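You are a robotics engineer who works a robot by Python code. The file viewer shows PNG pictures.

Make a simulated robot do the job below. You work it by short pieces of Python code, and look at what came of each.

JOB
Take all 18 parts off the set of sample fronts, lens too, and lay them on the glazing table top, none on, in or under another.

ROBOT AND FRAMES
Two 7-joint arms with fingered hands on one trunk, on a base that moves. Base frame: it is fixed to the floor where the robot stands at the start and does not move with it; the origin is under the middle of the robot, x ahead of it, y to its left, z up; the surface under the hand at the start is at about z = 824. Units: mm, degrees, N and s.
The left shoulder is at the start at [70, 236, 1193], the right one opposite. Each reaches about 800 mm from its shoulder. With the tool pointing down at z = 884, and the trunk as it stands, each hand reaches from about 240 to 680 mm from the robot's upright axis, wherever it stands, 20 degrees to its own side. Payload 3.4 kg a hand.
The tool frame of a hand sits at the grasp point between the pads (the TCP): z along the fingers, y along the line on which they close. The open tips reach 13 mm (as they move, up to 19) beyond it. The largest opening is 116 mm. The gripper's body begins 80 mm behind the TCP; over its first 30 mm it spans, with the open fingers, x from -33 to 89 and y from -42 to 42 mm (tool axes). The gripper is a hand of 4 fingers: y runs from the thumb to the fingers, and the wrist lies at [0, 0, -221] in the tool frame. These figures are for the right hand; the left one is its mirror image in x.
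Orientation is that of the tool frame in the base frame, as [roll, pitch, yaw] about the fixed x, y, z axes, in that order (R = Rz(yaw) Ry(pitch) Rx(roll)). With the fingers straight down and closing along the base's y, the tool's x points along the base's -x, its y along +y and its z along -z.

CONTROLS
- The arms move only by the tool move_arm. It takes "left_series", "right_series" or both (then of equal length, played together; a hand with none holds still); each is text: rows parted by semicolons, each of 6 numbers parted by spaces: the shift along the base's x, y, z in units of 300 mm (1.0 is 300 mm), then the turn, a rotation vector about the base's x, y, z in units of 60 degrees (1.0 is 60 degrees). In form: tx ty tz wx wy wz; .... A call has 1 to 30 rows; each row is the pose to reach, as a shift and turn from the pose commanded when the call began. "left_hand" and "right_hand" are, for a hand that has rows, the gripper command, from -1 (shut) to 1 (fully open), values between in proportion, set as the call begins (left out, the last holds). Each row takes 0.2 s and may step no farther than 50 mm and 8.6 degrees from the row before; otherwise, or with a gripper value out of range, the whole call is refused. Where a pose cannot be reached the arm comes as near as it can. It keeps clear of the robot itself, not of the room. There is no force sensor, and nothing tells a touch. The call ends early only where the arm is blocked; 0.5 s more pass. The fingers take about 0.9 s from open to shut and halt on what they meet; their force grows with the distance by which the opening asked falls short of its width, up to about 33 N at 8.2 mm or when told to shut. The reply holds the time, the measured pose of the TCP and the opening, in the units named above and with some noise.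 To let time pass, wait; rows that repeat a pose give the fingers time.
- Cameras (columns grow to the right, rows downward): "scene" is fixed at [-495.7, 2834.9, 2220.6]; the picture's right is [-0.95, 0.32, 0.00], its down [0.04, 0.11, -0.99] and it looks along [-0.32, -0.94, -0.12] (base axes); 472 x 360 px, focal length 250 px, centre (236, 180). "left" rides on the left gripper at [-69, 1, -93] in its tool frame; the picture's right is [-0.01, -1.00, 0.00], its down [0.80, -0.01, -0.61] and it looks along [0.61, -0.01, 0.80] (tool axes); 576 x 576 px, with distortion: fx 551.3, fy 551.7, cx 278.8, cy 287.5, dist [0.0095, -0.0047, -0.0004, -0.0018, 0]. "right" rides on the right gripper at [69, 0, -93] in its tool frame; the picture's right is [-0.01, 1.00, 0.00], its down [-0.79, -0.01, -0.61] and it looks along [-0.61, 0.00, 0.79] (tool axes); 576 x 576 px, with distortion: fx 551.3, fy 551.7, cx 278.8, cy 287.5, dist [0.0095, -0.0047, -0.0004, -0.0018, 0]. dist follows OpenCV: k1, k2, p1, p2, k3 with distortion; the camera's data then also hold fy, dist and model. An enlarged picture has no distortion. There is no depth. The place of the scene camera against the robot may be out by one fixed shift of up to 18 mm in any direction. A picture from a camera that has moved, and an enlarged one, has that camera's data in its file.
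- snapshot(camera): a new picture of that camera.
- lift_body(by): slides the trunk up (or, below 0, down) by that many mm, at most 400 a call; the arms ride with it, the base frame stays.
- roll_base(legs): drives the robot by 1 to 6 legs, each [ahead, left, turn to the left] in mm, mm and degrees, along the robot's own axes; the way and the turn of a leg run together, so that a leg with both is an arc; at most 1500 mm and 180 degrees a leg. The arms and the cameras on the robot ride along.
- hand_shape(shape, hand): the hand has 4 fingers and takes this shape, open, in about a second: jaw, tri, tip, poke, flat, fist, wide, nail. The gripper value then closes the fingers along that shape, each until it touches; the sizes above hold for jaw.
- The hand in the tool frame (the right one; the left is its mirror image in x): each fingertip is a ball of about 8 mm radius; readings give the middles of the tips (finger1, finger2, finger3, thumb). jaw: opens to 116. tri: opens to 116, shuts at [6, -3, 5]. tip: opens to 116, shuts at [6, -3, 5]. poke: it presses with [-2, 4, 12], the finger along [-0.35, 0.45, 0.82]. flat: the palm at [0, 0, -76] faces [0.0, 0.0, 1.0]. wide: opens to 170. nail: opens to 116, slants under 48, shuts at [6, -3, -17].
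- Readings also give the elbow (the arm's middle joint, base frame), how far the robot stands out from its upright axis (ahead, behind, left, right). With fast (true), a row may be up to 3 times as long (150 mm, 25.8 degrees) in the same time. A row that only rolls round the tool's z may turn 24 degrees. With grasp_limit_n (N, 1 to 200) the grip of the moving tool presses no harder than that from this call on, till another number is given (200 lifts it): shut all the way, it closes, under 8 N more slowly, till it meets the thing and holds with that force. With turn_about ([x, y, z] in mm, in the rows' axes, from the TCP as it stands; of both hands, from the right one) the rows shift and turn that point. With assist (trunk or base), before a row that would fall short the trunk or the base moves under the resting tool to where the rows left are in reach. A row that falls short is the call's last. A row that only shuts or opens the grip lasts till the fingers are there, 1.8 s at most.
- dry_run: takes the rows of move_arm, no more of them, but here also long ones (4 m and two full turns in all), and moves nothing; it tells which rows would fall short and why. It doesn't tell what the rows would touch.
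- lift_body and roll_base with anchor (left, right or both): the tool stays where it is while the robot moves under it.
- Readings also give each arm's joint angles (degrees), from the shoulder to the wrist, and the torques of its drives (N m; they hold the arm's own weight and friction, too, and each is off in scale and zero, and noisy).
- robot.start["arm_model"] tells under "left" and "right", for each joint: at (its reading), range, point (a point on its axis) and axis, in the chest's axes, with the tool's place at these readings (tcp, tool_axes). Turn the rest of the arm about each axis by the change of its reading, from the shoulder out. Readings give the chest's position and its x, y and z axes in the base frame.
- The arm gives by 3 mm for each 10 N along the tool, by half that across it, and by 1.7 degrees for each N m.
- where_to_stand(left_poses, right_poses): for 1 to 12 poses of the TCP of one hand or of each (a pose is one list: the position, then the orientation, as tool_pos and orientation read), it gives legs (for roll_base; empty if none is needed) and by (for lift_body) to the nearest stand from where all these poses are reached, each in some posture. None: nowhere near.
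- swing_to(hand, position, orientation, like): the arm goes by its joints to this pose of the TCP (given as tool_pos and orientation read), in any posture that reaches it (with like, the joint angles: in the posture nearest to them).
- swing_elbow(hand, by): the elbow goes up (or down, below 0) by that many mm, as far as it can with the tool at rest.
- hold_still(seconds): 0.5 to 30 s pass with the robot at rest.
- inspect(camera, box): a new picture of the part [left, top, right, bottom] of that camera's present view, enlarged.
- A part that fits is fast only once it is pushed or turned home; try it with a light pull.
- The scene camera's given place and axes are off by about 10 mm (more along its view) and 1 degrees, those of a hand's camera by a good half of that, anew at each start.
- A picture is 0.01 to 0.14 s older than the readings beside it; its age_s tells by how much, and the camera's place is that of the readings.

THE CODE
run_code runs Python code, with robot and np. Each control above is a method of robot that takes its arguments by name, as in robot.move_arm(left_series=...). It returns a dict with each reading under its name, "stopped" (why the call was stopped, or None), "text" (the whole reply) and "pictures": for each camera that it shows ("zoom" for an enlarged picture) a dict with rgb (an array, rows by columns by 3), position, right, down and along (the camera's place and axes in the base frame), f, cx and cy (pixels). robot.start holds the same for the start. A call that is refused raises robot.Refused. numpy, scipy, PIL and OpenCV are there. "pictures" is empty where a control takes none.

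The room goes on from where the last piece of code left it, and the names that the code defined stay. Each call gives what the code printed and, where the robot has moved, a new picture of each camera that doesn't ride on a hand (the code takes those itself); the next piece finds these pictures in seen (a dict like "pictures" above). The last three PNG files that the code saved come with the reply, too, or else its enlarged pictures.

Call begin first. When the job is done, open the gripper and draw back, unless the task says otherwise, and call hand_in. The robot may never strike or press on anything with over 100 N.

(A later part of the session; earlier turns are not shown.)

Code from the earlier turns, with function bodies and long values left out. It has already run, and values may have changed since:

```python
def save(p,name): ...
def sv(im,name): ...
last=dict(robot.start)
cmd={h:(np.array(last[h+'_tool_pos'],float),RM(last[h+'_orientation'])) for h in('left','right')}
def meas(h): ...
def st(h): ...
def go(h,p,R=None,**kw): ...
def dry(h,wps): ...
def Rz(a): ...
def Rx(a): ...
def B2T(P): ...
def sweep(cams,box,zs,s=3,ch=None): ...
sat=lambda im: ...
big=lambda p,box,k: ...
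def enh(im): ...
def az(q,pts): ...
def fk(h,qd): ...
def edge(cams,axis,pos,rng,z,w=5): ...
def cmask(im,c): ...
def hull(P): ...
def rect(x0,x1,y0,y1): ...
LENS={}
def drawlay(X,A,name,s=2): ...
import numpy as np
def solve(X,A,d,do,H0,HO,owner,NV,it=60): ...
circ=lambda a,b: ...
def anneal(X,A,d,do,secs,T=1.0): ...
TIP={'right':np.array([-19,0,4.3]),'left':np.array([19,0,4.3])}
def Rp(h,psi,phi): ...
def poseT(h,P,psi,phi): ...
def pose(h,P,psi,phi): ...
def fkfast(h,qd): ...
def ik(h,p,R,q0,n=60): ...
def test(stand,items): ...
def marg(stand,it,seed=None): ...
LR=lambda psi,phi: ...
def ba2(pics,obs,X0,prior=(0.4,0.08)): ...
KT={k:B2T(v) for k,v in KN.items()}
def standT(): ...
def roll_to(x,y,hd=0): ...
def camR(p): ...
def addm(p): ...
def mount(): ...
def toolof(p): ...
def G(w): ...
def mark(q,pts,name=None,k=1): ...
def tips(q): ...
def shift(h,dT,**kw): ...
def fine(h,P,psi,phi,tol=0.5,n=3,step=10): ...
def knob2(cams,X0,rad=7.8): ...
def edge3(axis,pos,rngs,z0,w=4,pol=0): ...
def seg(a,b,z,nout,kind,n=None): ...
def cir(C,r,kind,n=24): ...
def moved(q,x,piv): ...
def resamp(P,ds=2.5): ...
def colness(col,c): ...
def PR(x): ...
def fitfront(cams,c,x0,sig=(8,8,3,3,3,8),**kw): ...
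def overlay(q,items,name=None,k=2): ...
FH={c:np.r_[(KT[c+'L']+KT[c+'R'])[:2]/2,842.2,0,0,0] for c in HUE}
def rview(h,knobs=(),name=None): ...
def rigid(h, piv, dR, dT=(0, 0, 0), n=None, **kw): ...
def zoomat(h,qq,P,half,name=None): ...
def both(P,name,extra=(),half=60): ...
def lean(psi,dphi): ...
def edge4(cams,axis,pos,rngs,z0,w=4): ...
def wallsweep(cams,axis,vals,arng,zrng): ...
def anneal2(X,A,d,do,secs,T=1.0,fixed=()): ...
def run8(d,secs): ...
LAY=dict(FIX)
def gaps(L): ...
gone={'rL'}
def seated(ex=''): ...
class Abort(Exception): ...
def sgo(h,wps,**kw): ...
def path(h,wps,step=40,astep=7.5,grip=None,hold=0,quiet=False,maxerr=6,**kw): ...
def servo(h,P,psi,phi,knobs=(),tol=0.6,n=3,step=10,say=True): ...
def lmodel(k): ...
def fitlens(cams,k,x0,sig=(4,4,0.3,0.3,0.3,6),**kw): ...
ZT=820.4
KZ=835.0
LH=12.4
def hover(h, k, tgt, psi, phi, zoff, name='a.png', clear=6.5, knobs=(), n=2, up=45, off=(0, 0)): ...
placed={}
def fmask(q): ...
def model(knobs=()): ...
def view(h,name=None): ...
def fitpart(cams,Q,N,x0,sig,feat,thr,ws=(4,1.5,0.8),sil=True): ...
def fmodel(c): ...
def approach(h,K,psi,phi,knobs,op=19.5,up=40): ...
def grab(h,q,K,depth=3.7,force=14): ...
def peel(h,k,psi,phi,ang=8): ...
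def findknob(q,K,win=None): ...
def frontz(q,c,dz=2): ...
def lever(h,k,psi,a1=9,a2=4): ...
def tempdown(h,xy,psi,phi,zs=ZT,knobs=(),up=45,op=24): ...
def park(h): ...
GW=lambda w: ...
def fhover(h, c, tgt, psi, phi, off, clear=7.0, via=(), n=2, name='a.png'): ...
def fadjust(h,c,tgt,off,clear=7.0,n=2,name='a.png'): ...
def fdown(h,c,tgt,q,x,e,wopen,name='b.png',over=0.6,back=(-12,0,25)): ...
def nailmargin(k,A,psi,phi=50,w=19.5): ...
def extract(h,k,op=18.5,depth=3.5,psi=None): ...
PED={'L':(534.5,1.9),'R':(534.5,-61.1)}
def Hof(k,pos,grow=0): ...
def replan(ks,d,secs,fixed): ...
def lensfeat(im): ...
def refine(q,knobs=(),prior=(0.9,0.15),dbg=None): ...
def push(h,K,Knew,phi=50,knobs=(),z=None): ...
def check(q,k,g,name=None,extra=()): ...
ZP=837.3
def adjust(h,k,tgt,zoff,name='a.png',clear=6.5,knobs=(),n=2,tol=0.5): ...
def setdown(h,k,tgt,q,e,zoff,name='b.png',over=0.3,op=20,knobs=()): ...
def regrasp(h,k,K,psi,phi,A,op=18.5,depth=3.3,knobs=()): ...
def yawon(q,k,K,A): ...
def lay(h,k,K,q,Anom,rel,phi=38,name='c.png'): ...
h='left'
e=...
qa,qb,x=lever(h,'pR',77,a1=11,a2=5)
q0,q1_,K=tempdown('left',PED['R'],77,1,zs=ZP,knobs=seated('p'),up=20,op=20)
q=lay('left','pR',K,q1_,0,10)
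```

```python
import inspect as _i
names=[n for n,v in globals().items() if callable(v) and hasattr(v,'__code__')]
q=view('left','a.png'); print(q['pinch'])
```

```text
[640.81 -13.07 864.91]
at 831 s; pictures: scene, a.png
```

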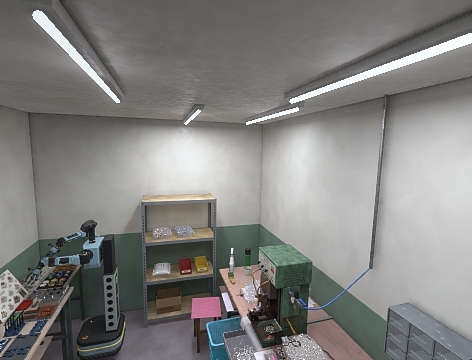

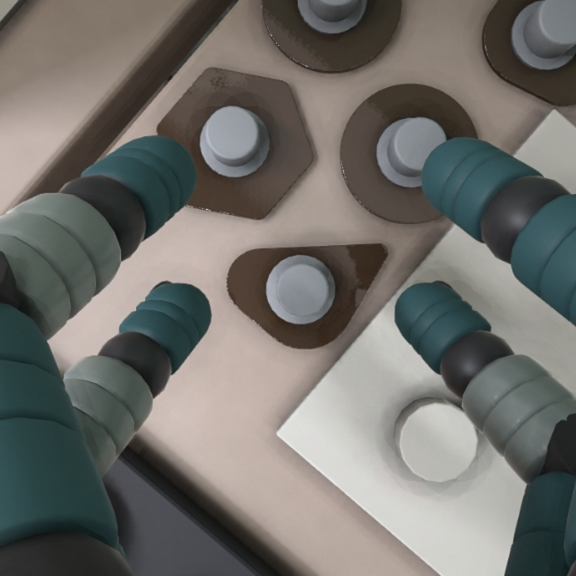

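```python
L=dict(LAY); L.update(placed); L['y']=(772.3,-257,0)
print(gaps(L))
for k in ['oL','yL','bL','bR','gL','gR']:
    print(k,[(p,round(nailmargin(k,0,p,38),1)) for p in(-90,-60,-45,-30,-15,0,15,30,45,60,90)], np.ptp(LENS[k],axis=0).round(1))
names=list(L); drawlay(np.array([L[n][:2] for n in names]),[L[n][2] for n in names],'a.png')
print(last[ 'left_joints'] if 'left_joints' in last else [k for k in last])
```

```text
[(1.3, 'p', 'edge'), (1.5, 'gL', 'board'), (1.5, 'gR', 'board'), (1.5, 'rR', 'edge'), (2.3, 'bL', 'board'), (2.3, 'bR', 'board'), (2.5, 'o', 'board'), (2.5, 'r', 'board'), (2.5, 'rL', 'board'), (2.5, 'y', 'board'), (3.0, 'yL', 'board'), (5.0, 'o', 'y'), (5.7, 'y', 'r'), (6.0, 'g', 'b'), (6.0, 'p', 'o'), (6.4, 'pL', 'oR'), (6.4, 'yR', 'rR'), (7.1, 'pR', 'oL'), (7.4, 'pL', 'r'), (7.5, 'bR', 'bL'), (7.5, 'gL', 'bR'), (7.6, 'gR', 'gL'), (7.9, 'pR', 'yL'), (8.1, 'pR', 'rL'), (8.3, 'oL', 'yL'), (8.3, 'yR', 'rL'), (8.4, 'oR', 'rR'), (8.5, 'pR', 'yR')]
oL [(-90, np.float64(0.0)), (-60, np.float64(-4.0)), (-45, np.float64(-4.5)), (-30, np.float64(-3.7)), (-15, np.float64(-1.8)), (0, np.float64(1.1)), (15, np.float64(4.4)), (30, np.float64(5.7)), (45, np.float64(5.1)), (60, np.float64(2.9)), (90, np.float64(2.3))] [45.  48.3]
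yL [(-90, np.float64(2.9)), (-60, np.float64(3.7)), (-45, np.float64(2.7)), (-30, np.float64(3.1)), (-15, np.float64(3.3)), (0, np.float64(3.9)), (15, np.float64(3.0)), (30, np.float64(3.4)), (45, np.float64(3.0)), (60, np.float64(3.7)), (90, np.float64(2.9))] [45.  51.4]
bL [(-90, np.float64(-3.1)), (-60, np.float64(-2.5)), (-45, np.float64(-0.3)), (-30, np.float64(3.1)), (-15, np.float64(5.4)), (0, np.float64(5.7)), (15, np.float64(5.5)), (30, np.float64(3.1)), (45, np.float64(-0.3)), (60, np.float64(-2.5)), (90, np.float64(-3.1))] [32.8 50.6]
bR [(-90, np.float64(-3.1)), (-60, np.float64(-2.5)), (-45, np.float64(-0.3)), (-30, np.float64(3.1)), (-15, np.float64(5.5)), (0, np.float64(5.7)), (15, np.float64(5.4)), (30, np.float64(3.1)), (45, np.float64(-0.3)), (60, np.float64(-2.5)), (90, np.float64(-3.1))] [32.8 50.6]
gL [(-90, np.float64(-2.5)), (-60, np.float64(-2.2)), (-45, np.float64(-1.1)), (-30, np.float64(0.5)), (-15, np.float64(2.5)), (0, np.float64(4.5)), (15, np.float64(2.5)), (30, np.float64(0.5)), (45, np.float64(-1.1)), (60, np.float64(-2.2)), (90, np.float64(-2.5))] [34.4 50.4]
gR [(-90, np.float64(-2.5)), (-60, np.float64(-2.2)), (-45, np.float64(-1.1)), (-30, np.float64(0.5)), (-15, np.float64(2.5)), (0, np.float64(4.5)), (15, np.float64(2.5)), (30, np.float64(0.5)), (45, np.float64(-1.1)), (60, np.float64(-2.2)), (90, np.float64(-2.5))] [34.4 50.4]
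['stopped', 'text', 'time_s', 'left_tool_pos', 'left_orientation', 'left_grip_width', 'left_shape', 'left_fingertips', 'left_joint angles', 'left_joint torques', 'left_elbow', 'right_tool_pos', 'right_orientation', 'right_grip_width', 'right_shape', 'right_fingertips', 'right_joint angles', 'right_joint torques', 'right_elbow', 'trunk travel left (down, up)', 'robot x, y, heading', 'stands out', 'chest position', 'chest axes', 'pictures']
at 831 s; pictures: a.png
```

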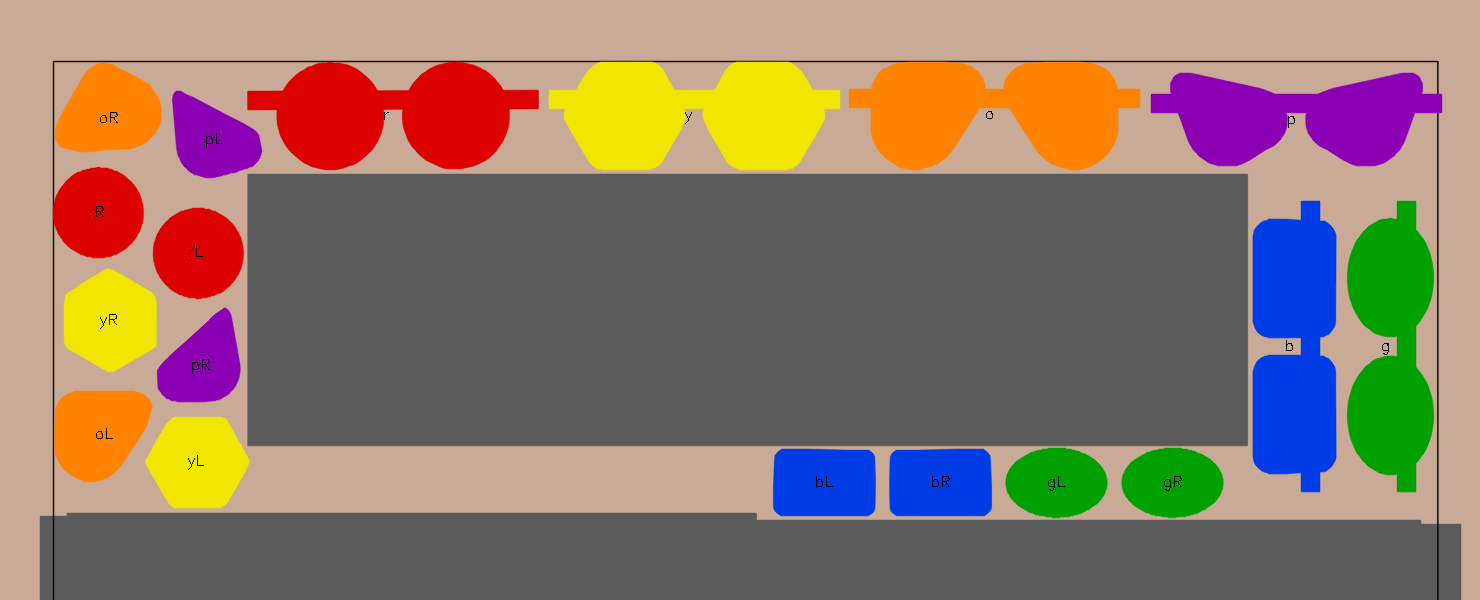

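```python
h='left';k='oL'
sgo(h,[pose(h,[620,-10,905],30,30),pose(h,[520,0,925],-30,15),pose(h,KT[k]+[20,0,60],-90,5)],grip=G(18.5))
extract(h,k)
```

```text
left [405.3, -34.5, 919.0] [-179.9, 4.9, 87.2] w 17.3 q [93.2, 28.3, -95.3, 114.5, -88.7, 80.4, -94.1] t 835.0
servo left pinch [386.53   3.99 864.28] err [ 0.09 -0.6  -0.24] 0.23 its 0 fit 24 0.17 [ 0.53  0.45 -0.09]
knob seen at (array([387.34,   3.44, 854.04]), 35, 0.1) expected [386.62   3.39 854.04]
at knob [387.57   4.44 851.79] (15, 0.14459524752827344)
tips [[-19.3, 11.6, 5.6], [19.7, 14.1, 6.3], [19.2, -14.0, 5.9], [-18.1, -10.5, 4.6]]
levered [388.04   2.94 857.02] [[-19.1, 9.6, 3.8], [18.3, 13.4, 6.0], [18.7, -11.9, 4.3], [-18.1, -10.5, 4.6]]
pinch [388.57   4.04 858.43] (10, 0.04833095863746481) front (array([387.84, -29.56, 843.04,   1.02,   0.02,  -0.98]), 47, 0.11)
at 848 s; pictures: scene, a.png
```

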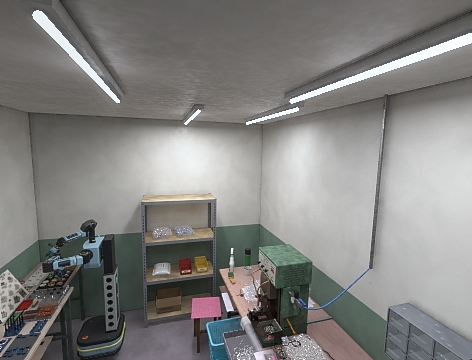

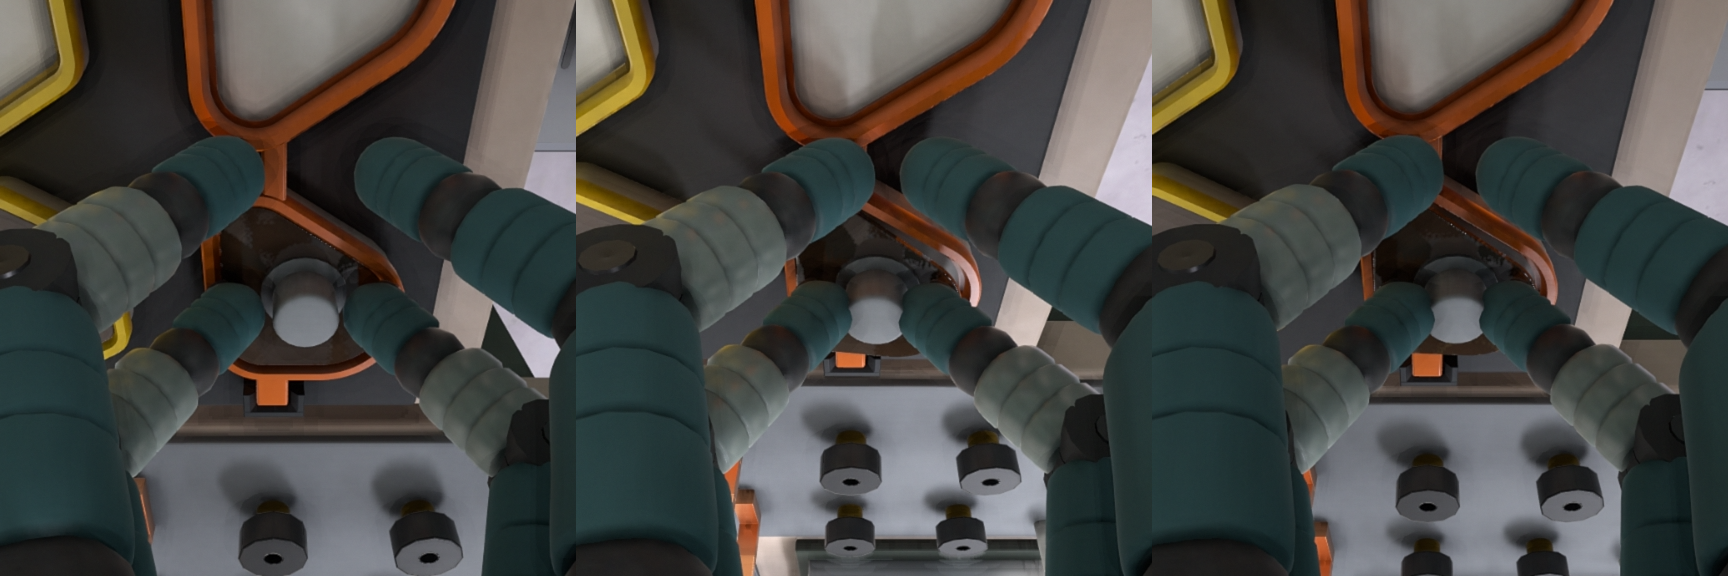

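```python
q=view(h); 
q0,q1_,K=tempdown(h,PED['L'],-90,5,zs=ZP,knobs=seated(k[0]),up=20,op=20)
sv(np.hstack([q['rgb'],q0['rgb'],q1_['rgb']]),'a.png'); print(K, yawon(q1_,k,K,0))
```

```text
down [532.37   0.59 850.57] aim 849.1999999999999 (9, 0.35383807689256047)
knob at {'P': array([532.7 ,  -1.63, 851.9 ]), 'r': 33, 'sd': 0.12}
on stand (array([533.05,  -1.28, 839.48,   0.  ,  -0.  ,  -1.72]), 29, 0.15)
[532.7   -1.63 851.9 ] -1.7230649966127236
at 859 s; pictures: scene, a.png
```

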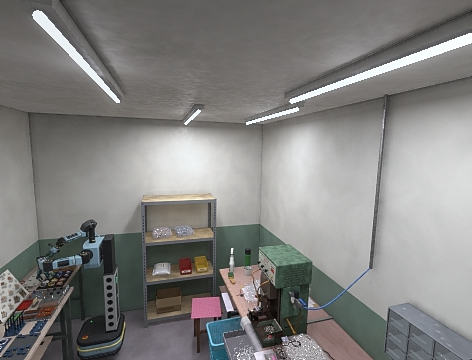

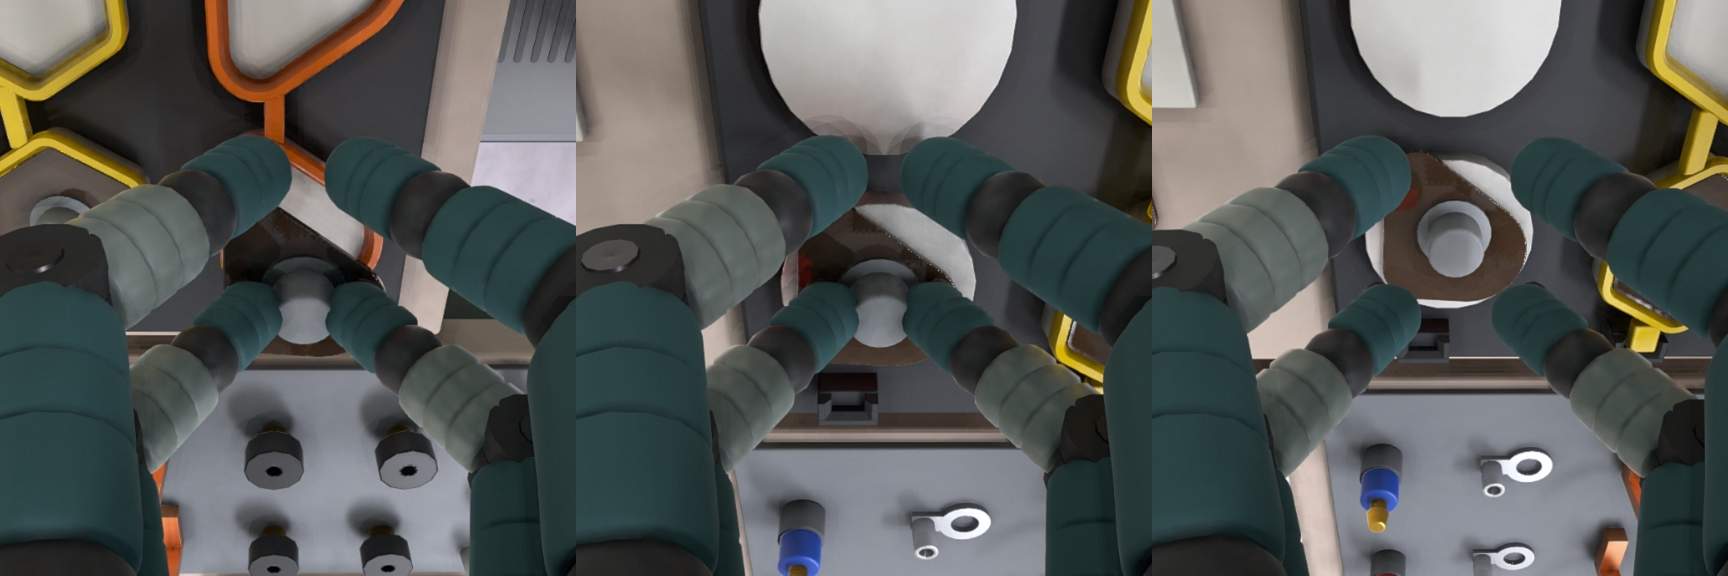

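```python
q=lay(h,k,K,q1_,0,22)
```

```text
on stand (array([533.05,  -1.28, 839.48,   0.  ,  -0.  ,  -1.72]), 29, 0.15)
servo left pinch [532.33  -1.78 861.9 ] err [ 0.38  0.15 -0.  ] 0.27 its 1 fit 29 0.26 [-1.   -0.32  0.68]
knob seen at (array([533.64,  -1.98, 851.9 ]), 34, 0.2) expected [532.7   -1.63 851.9 ]
lens on stand (array([533.1 ,  -1.31, 839.28,  -0.  ,   0.  ,  -5.05]), 42, 0.25)
at knob [532.55  -3.27 850.17] (21, 0.06947882065405384)
tips [[-18.7, 4.2, 0.8], [18.8, 12.2, 4.7], [18.4, -14.4, 4.0], [-18.3, -7.5, 2.5]]
held [12.2, 14.4]
lens [615.36  37.55 828.21  -0.28] 14 0.04 pinch [614.28  37.74 838.71] fit 0 0 err [-2.46  0.45  0.39] 0.3
lens [614.01  38.9  826.6   -0.09] 14 0.02 pinch [612.89  39.09 837.12] fit 0 0 err [-1.11 -0.9   1.98] 0.1
lens [611.44  36.89 830.53  -0.26] 14 0.04 pinch [610.37  37.07 841.03] fit 0 0 err [ 1.46  1.11 -1.93] 0.3
Traceback (most recent call last):
  File "code101", line 1, in <module>
    q=lay(h,k,K,q1_,0,22)
  File "code91", line 7, in lay
    if np.linalg.norm(e[:2])>1.6: raise Abort('not over spot')
                                  ^^^^^^^^^^^^^^^^^^^^^^^^^^^^
Abort: not over spot
at 877 s; pictures: scene, b.png, a.png
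```

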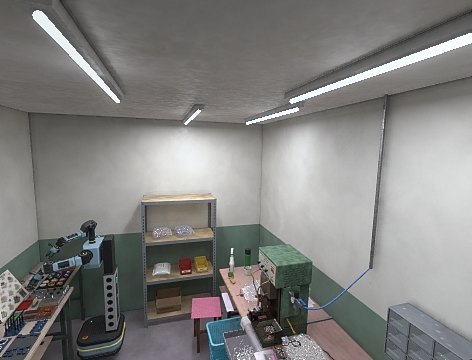

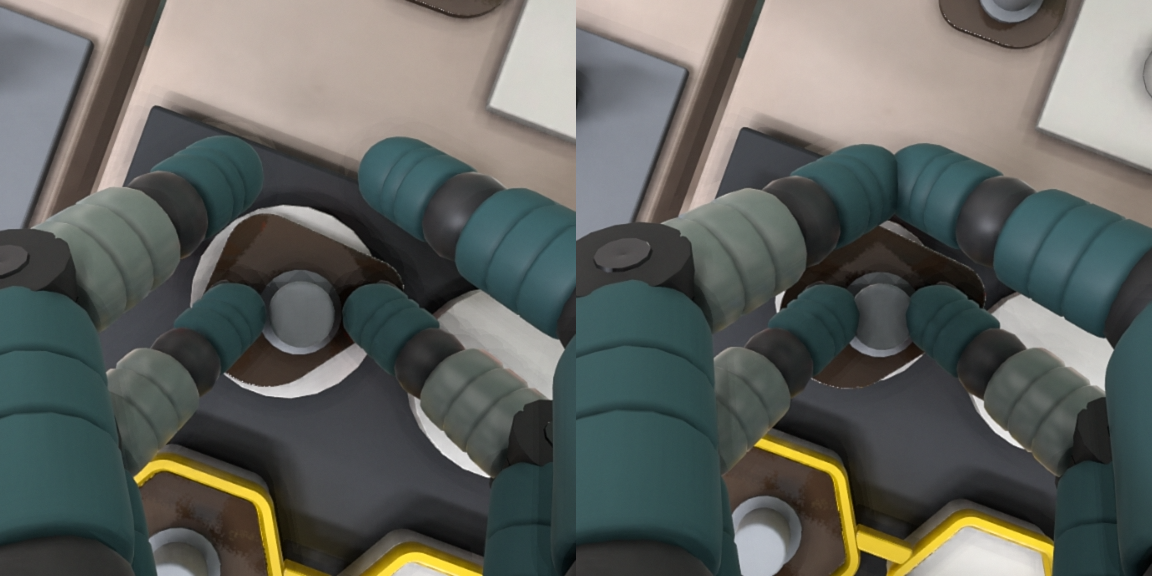

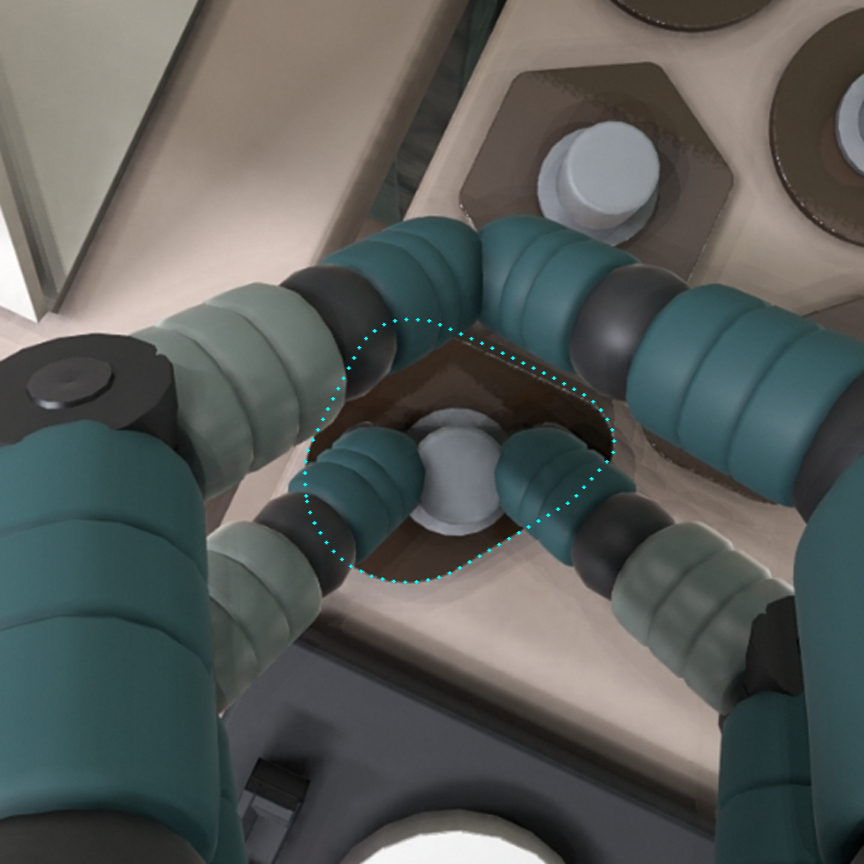

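```python
def relmeas(h,k,tgt,zoff,refs,n=3):
    out=[]
    for i in range(n):
        q=view(h); x=fitlens([q],k,[q['pinch'][0]+1,q['pinch'][1],q['pinch'][2]+zoff-LH-0.5,0,0,tgt[2]],sig=(1.5,1.5,0.7,0.5,0.5,4),ws=(2.5,1.5,0.8))
        row=[q['pinch'],x[0][[0,1,2,5]],x[1]]
        for r in refs:
            d=findknob(q,[placed[r][0],placed[r][1],KZ]); row.append(None if d is None else d['P'][:2]-placed[r][:2])
        print(row); out.append(row)
    return q,out
q,o=relmeas(h,k,LAY[k],2.4,['yR'],4)
overlay(q,[(lmodel(r)[0],np.array([*placed[r][:2],ZT+2,0,0,placed[r][2]])) for r in('yR','rL','pR','rR')],'a.png',k=1.5);print(B2T(meas(h)[0]),B2T(cmd[h][0]))
```

```text
[array([610.36,  37.07, 841.03]), array([611.45,  36.89, 830.55,  -0.25]), 14, array([-0.86, -0.23])]
[array([610.46,  37.09, 841.03]), array([611.54,  36.91, 830.55,  -0.24]), 14, array([-0.77, -0.27])]
[array([610.46,  37.08, 841.03]), array([611.55,  36.9 , 830.55,  -0.2 ]), 14, array([-0.73, -0.24])]
[array([610.46,  37.08, 841.03]), array([611.56,  36.9 , 830.55,  -0.2 ]), 14, array([-0.78, -0.25])]
[622.64  43.56 855.5 ] [620.47  42.82 856.17]
at 879 s; pictures: scene, a.png
```

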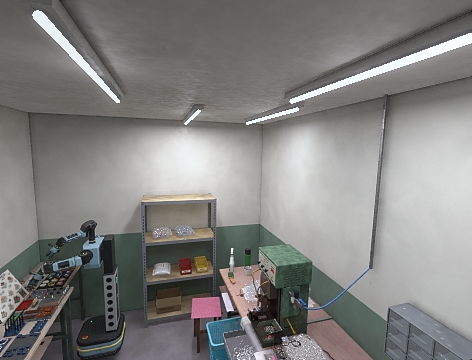

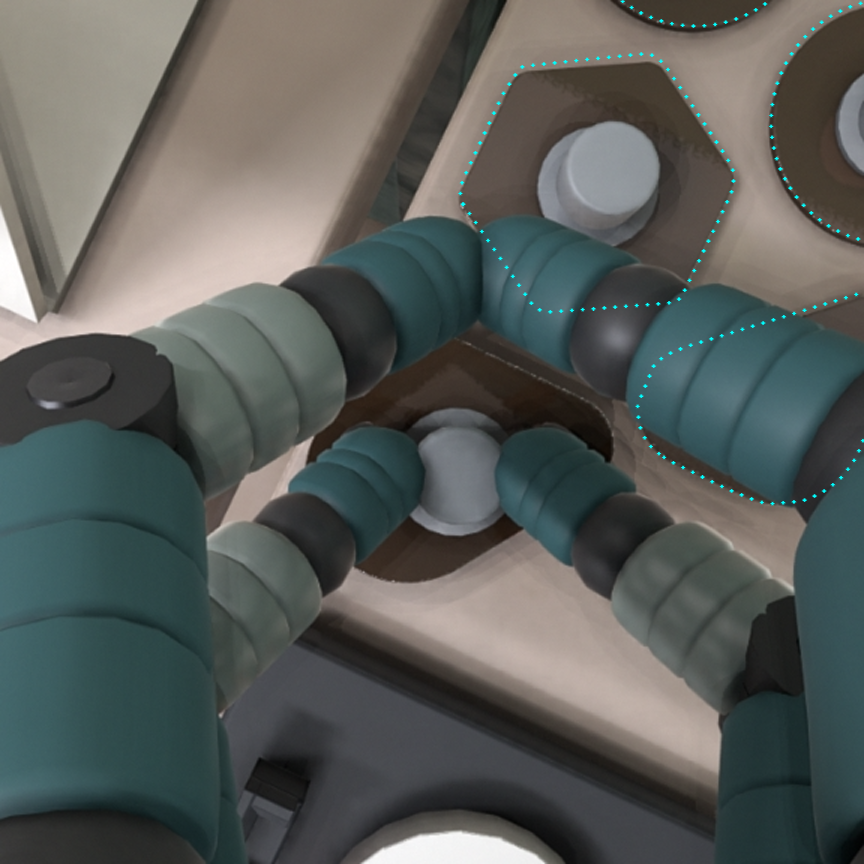

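```python
q=setdown(h,k,LAY[k],q,np.array([0.7,0.8,0]),2.4)
```

```text
down [611.86  38.52 831.71] aim 832.6
oL at [611.9   42.27  -0.42] (56, 0.12) (11, 0.027642807349275655)
at 886 s; pictures: scene, b.png
```

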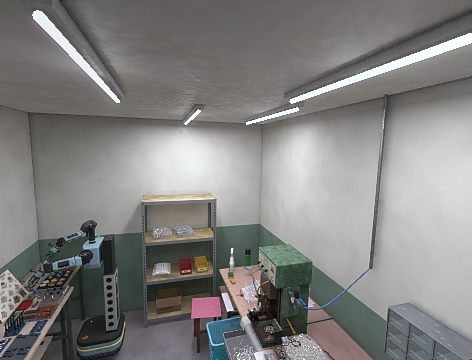

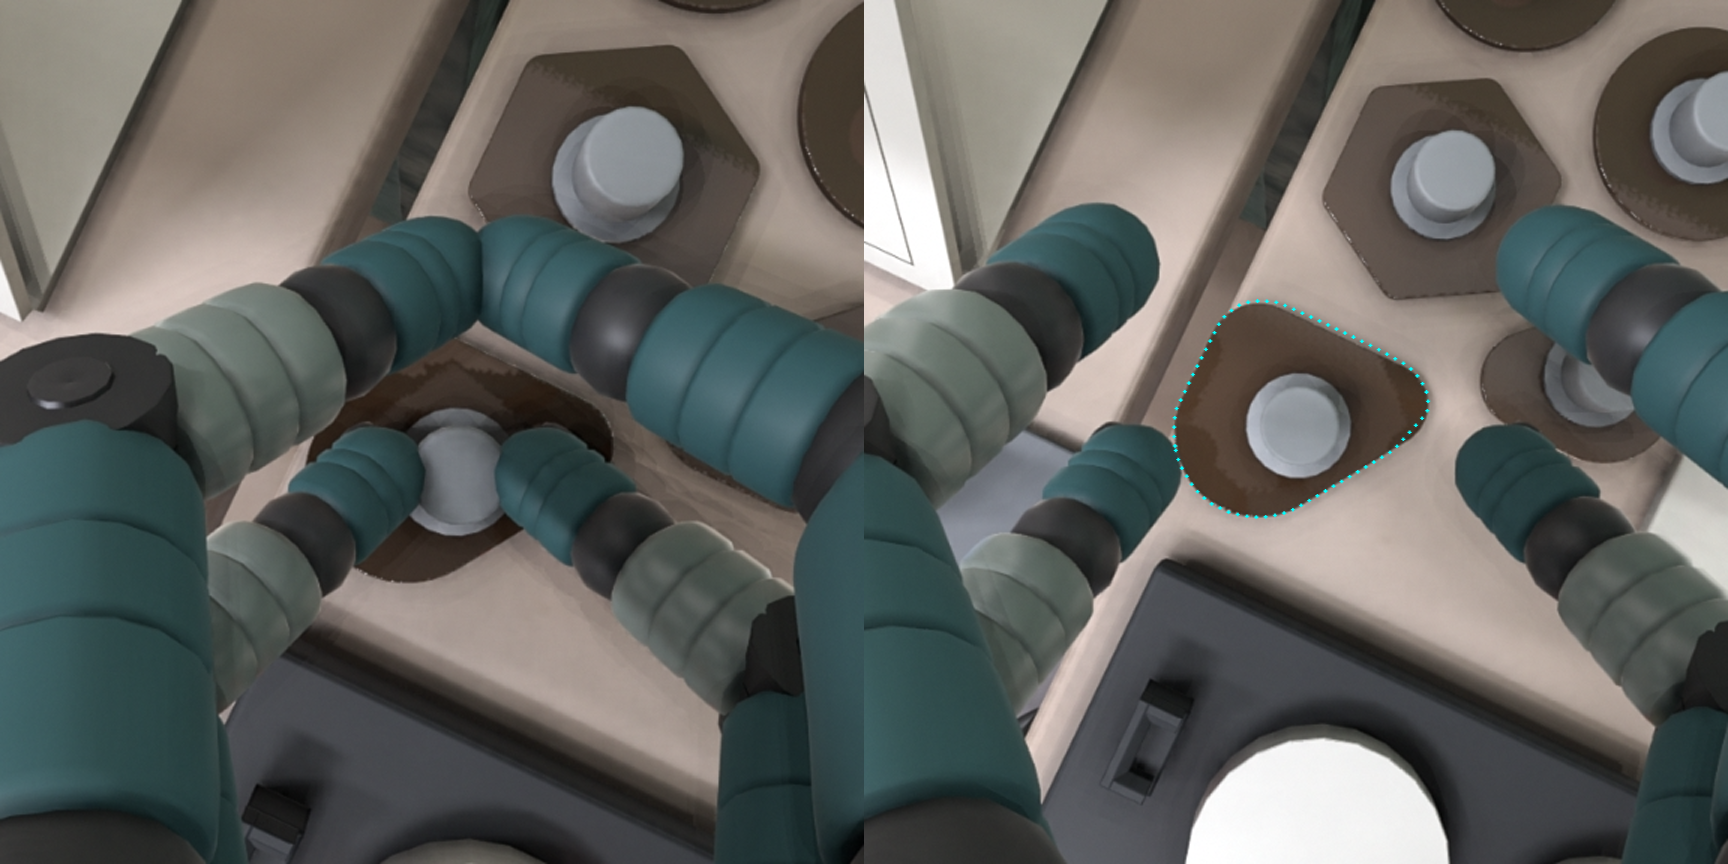

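```python
sgo(h,[pose(h,[606,20,905],10,38)],grip=G(70),quiet=True); q=rview(h,seated()); print(q['fit'])
for r in ['oL','yR','pR','rL','rR']:
    old=placed[r]; check(q,r,old); 
    if r!='oL': placed[r]=old
E=np.c_[np.linspace(560,760,60),np.full(60,65.),np.full(60,ZT)]
overlay(q,[(lmodel(r)[0],np.array([*placed[r][:2],ZT+2,0,0,placed[r][2]])) for r in('oL','yR','rL','pR','rR')]+[(E,np.zeros(6))],'a.png',k=2)
zoomat(h,q,np.array([612,55,ZT]),70,'b.png');
```

```text
(65, 0.1751935789335456, array([-1.33,  0.8 , -0.78,  0.03,  0.06, -0.07]), array([0.34, 0.28, 0.31, 0.14, 0.13, 0.08]))
oL at [611.25  41.57   0.03] (69, 0.19) (65, 0.1751935789335456)
yR at [668.79  35.39 -30.15] (43, 0.1) (65, 0.1751935789335456)
pR at [647.12 -10.1   30.64] (50, 0.13) (65, 0.1751935789335456)
rL at [702.73  -8.67   0.02] (34, 0.03) (65, 0.1751935789335456)
rR at [722.87  41.42  -0.21] (7, 0.03) (65, 0.1751935789335456)
at 888 s; pictures: scene, a.png, b.png
```

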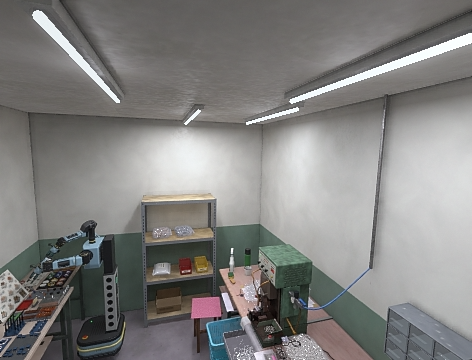

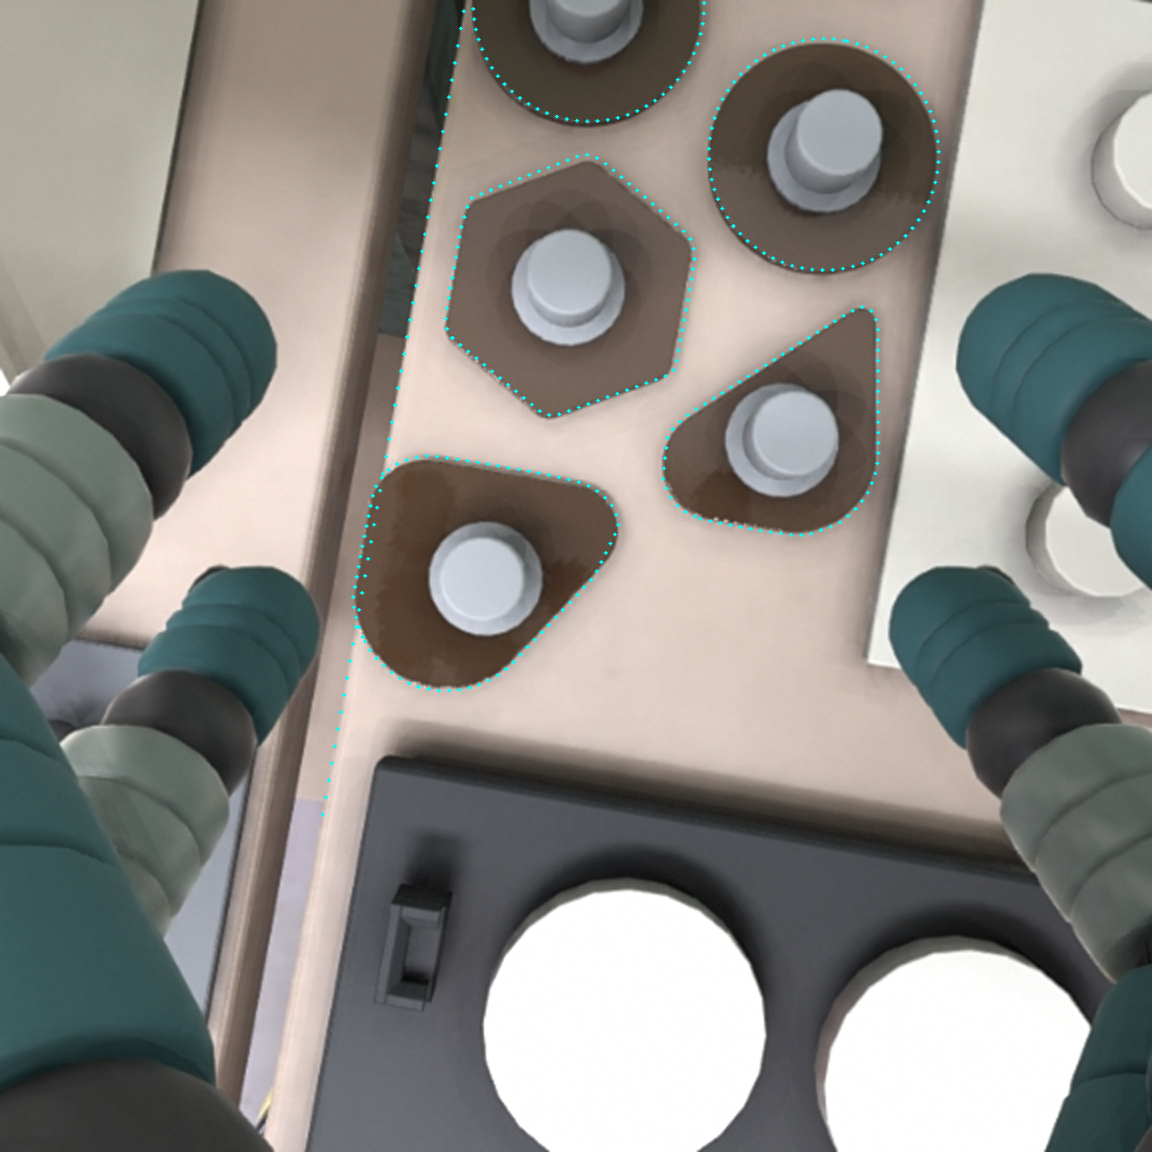

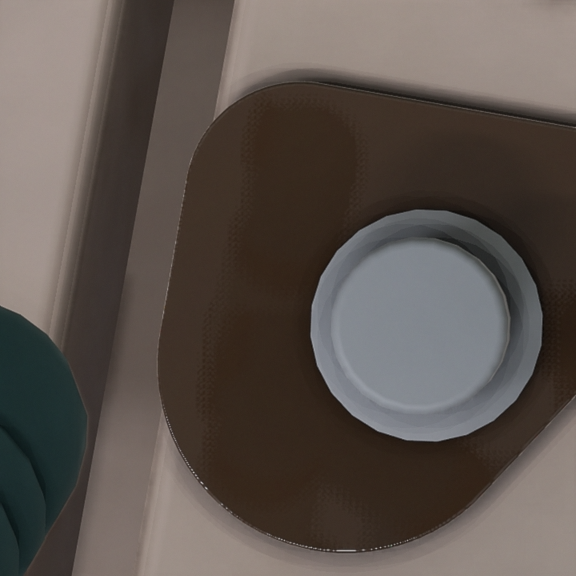

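```python
def slide(h,k,new,psi,phi=38,refs=(),depth=1.8,name='b.png'):
    K=np.array([placed[k][0],placed[k][1],KZ]); dv=np.r_[np.array(new[:2])-K[:2],0]
    q,d=approach(h,K,psi,phi,(),op=18.5,up=25)
    if d is None: raise Abort('no knob')
    e=d['P']-[0,0,depth]-q['pinch']
    if np.linalg.norm(e[:2])>3: raise Abort('offset %s'%e)
    shift(h,e,step=3,hold=1); go(h,cmd[h][0],grip=G(8),grasp_limit_n=6,hold=1,quiet=True); q0=view(h); print('held',q0['pinch'],last[h+'_fingertips'])
    shift(h,dv,step=1.5,hold=1); q1=view(h); print('slid',q1['pinch']-q0['pinch'])
    err=(dv-(q1['pinch']-q0['pinch']))*[1,1,0]
    if np.linalg.norm(err)>0.9: shift(h,err*0.7,step=1.5,hold=1); q1=view(h); print('slid',q1['pinch']-q0['pinch'])
    go(h,cmd[h][0],grip=G(19),hold=1,quiet=True); shift(h,[0,0,10],step=3); shift(h,np.array([0,0,35])-Rz(psi)[:,0]*10,step=12); go(h,cmd[h][0],grip=G(55),quiet=True)
    q=rview(h,seated()); check(q,k,(new[0],new[1],placed[k][2]),name,[q1]); return q
q=slide(h,'oL',(612.3,37.6),15)
```

```text
servo left pinch [611.31  41.23 843.47] err [-0.06  0.34  1.53] 0.32 its 2 fit 0 0 [0. 0. 0.]
knob seen at (array([611.45,  41.06, 835.  ]), 34, 0.1) expected [611.25  41.57 835.  ]
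held [611.03  41.97 835.38] [[-19.3, 6.1, 1.5], [18.3, 13.6, 4.4], [19.2, -13.3, 3.6], [-18.1, -10.7, 2.6]]
slid [ 0.4  -5.1  -0.61]
slid [ 1.14 -3.33 -1.2 ]
oL at [612.62  39.51  -1.06] (72, 0.1) (29, 0.14763465419866337)
at 903 s; pictures: scene, b.png
```

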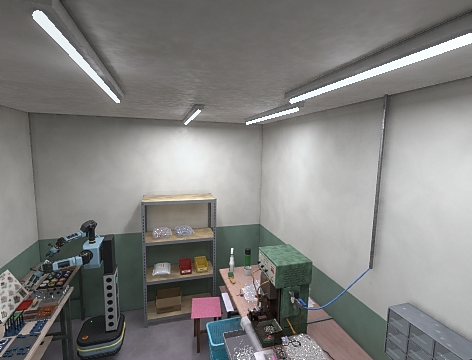

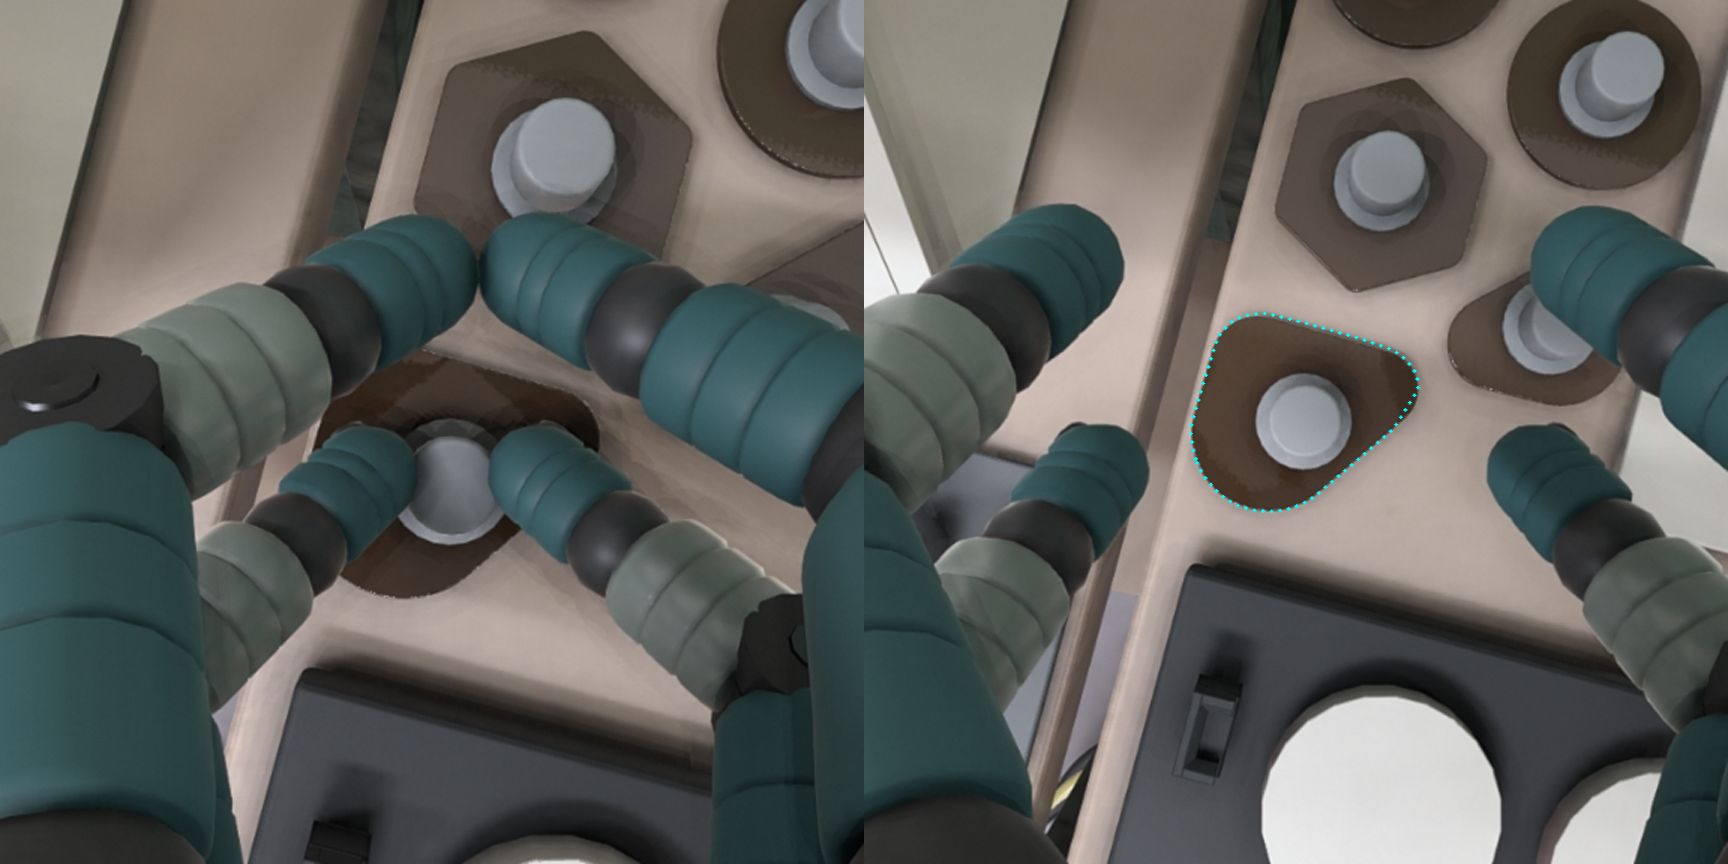

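```python
h='left';k='yL'
sgo(h,[pose(h,[590,20,905],10,30),pose(h,[530,0,925],-40,15),pose(h,KT[k]+[20,0,60],-90,5)],grip=G(18.5))
extract(h,k)
```

```text
left [481.5, -35.8, 918.6] [-179.7, 5.0, 87.3] w 18.7 q [89.8, 24.7, -91.4, 97.2, -88.7, 83.7, -107.8] t 906.7
servo left pinch [460.67   6.22 862.98] err [-0.1  -1.28  0.93] 0.26 its 2 fit 0 0 [0. 0. 0.]
knob seen at (array([460.31,   4.68, 853.91]), 36, 0.1) expected [460.57   4.94 853.91]
at knob [459.98   4.78 851.48] (0, 0)
tips [[-19.0, 4.6, 0.4], [18.5, 13.9, 4.0], [18.1, -13.1, 4.3], [-18.2, -7.5, 1.8]]
levered [460.17   3.45 854.92] [[-18.9, 4.6, 1.1], [18.5, 13.9, 4.0], [19.1, -12.2, 4.1], [-18.5, -5.9, 0.8]]
pinch [460.36   3.42 857.13] (0, 0) front (array([460.15, -30.65, 842.75,   0.18,   0.07,   0.02]), 32, 0.09)
at 921 s; pictures: scene, a.png
```

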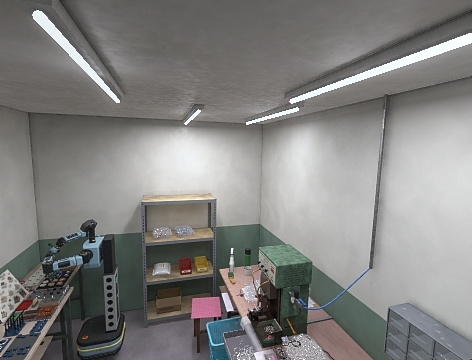

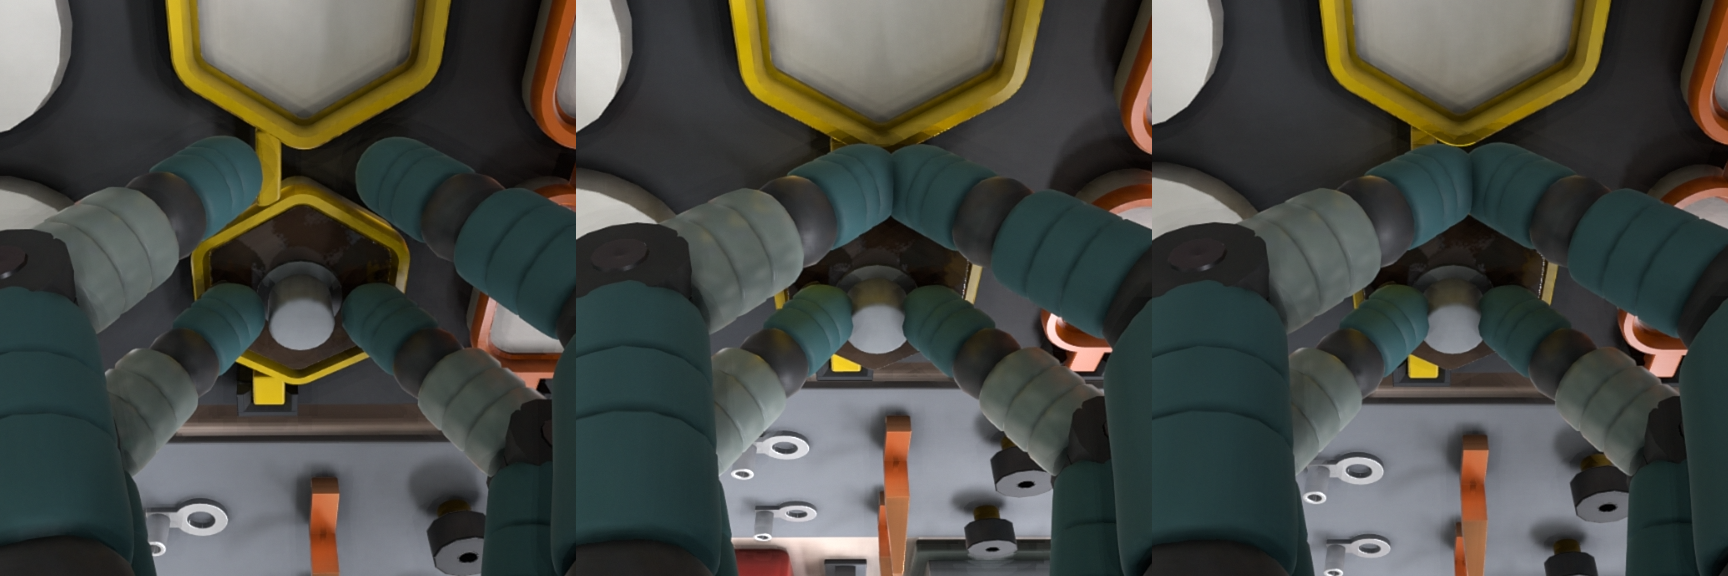

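```python
q=view(h); print(frontz(q,'y'))
q0,q1_,K=tempdown(h,PED['L'],-90,5,zs=ZP,knobs=seated(k[0]),up=20,op=20)
sv(np.hstack([q['rgb'],q0['rgb'],q1_['rgb']]),'a.png'); print(K, yawon(q1_,k,K,0))
```

```text
(array([460.42, -29.52, 842.46,   0.05,   0.  ,  -0.33]), 26, 0.06)
down [535.28   1.79 849.19] aim 849.1999999999999 (10, 0.19380965298722494)
knob at {'P': array([535.31,   2.7 , 851.9 ]), 'r': 32, 'sd': 0.1}
on stand (array([535.57,   2.5 , 839.46,  -0.  ,   0.  ,  -0.42]), 25, 0.03)
[535.31   2.7  851.9 ] -0.4181703757905539
at 930 s; pictures: scene, a.png
```

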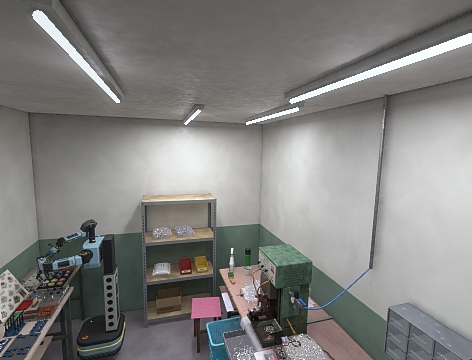

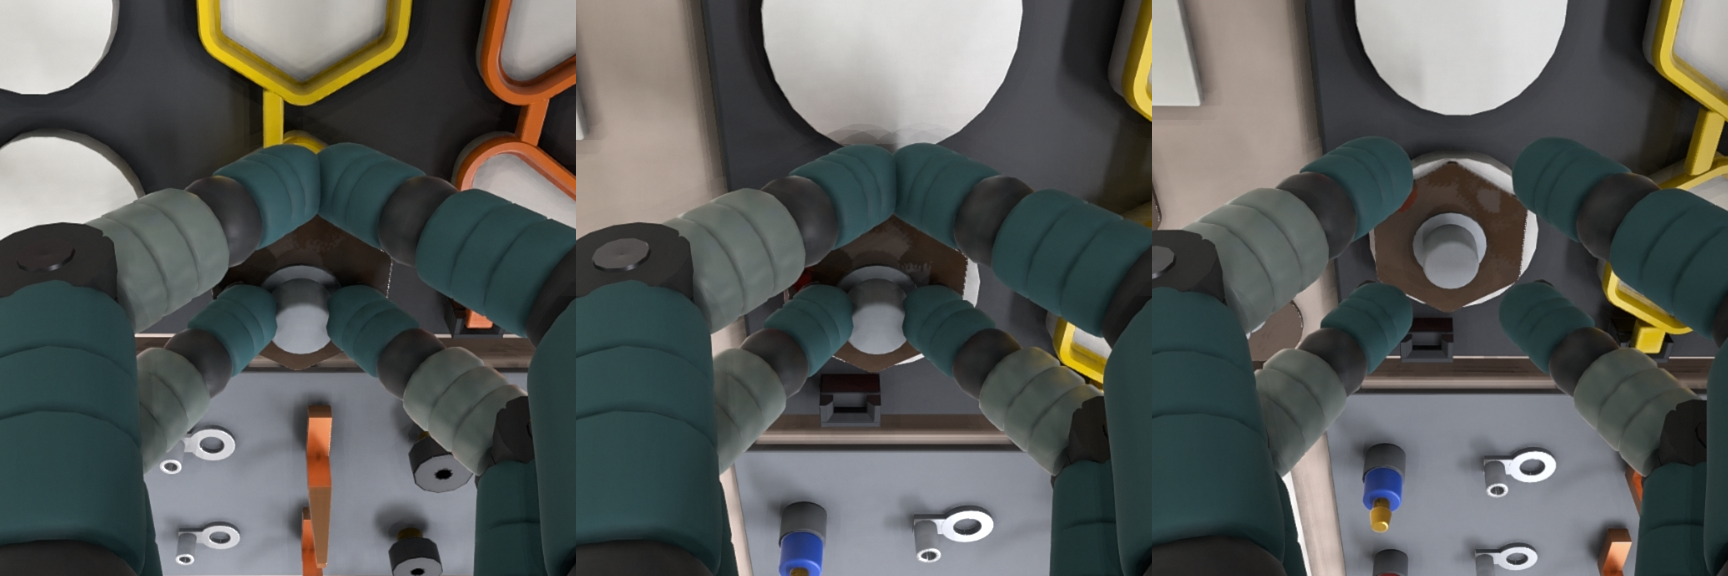

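```python
LAY['yL']=(599.0,-8.3,0.0)
A0=yawon(q1_,k,K,0); psi=A0; phi=38
sgo(h,[pose(h,K+[0,0,45],psi,phi)],quiet=True)
q2,r_=regrasp(h,k,K,psi,phi,A0,knobs=seated()); zoff=float(np.clip(K[2]-q2['pinch'][2],2.0,3.2)); print(zoff)
q,e=hover(h,k,LAY[k],LAY[k][2]-r_,phi,zoff,up=25)
```

```text
on stand (array([535.57,   2.5 , 839.46,  -0.  ,   0.  ,  -0.42]), 25, 0.03)
servo left pinch [535.48   2.46 861.85] err [-0.17  0.24  0.05] 0.29 its 1 fit 29 0.09 [ 0.86 -0.84  0.63]
knob seen at (array([536.01,   2.  , 851.9 ]), 38, 0.2) expected [535.31   2.7  851.9 ]
lens on stand (array([536.08,   1.97, 839.3 ,   0.  ,  -0.  ,  -0.64]), 43, 0.16)
at knob [535.19   2.11 850.09] (28, 0.12410664984789717)
tips [[-19.0, 3.9, 1.4], [18.6, 13.9, 4.5], [18.8, -12.3, 4.2], [-18.2, -5.7, 2.1]]
held [12.9, 12.3]
2.0
lens [600.31  -6.46 828.04   0.47] 5 0.02 pinch [599.11  -6.67 838.94] fit 32 0.15 err [-1.31 -1.84  0.56] -0.5
Traceback (most recent call last):
  File "code108", line 5, in <module>
    q,e=hover(h,k,LAY[k],LAY[k][2]-r_,phi,zoff,up=25)
        ~~~~~^^^^^^^^^^^^^^^^^^^^^^^^^^^^^^^^^^^^^^^^
  File "code62", line 23, in hover
    return adjust(h,k,tgt,zoff,name,clear,knobs,n)
  File "code89", line 13, in adjust
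    if m<10 or np.linalg.norm(e)>7 or abs(dy)>12: overlay(q,[(lmodel(k)[0],x)],name); raise Abort('lens fit')
                                                                                      ^^^^^^^^^^^^^^^^^^^^^^^
Abort: lens fit
at 946 s; pictures: scene, b.png, a.png
```

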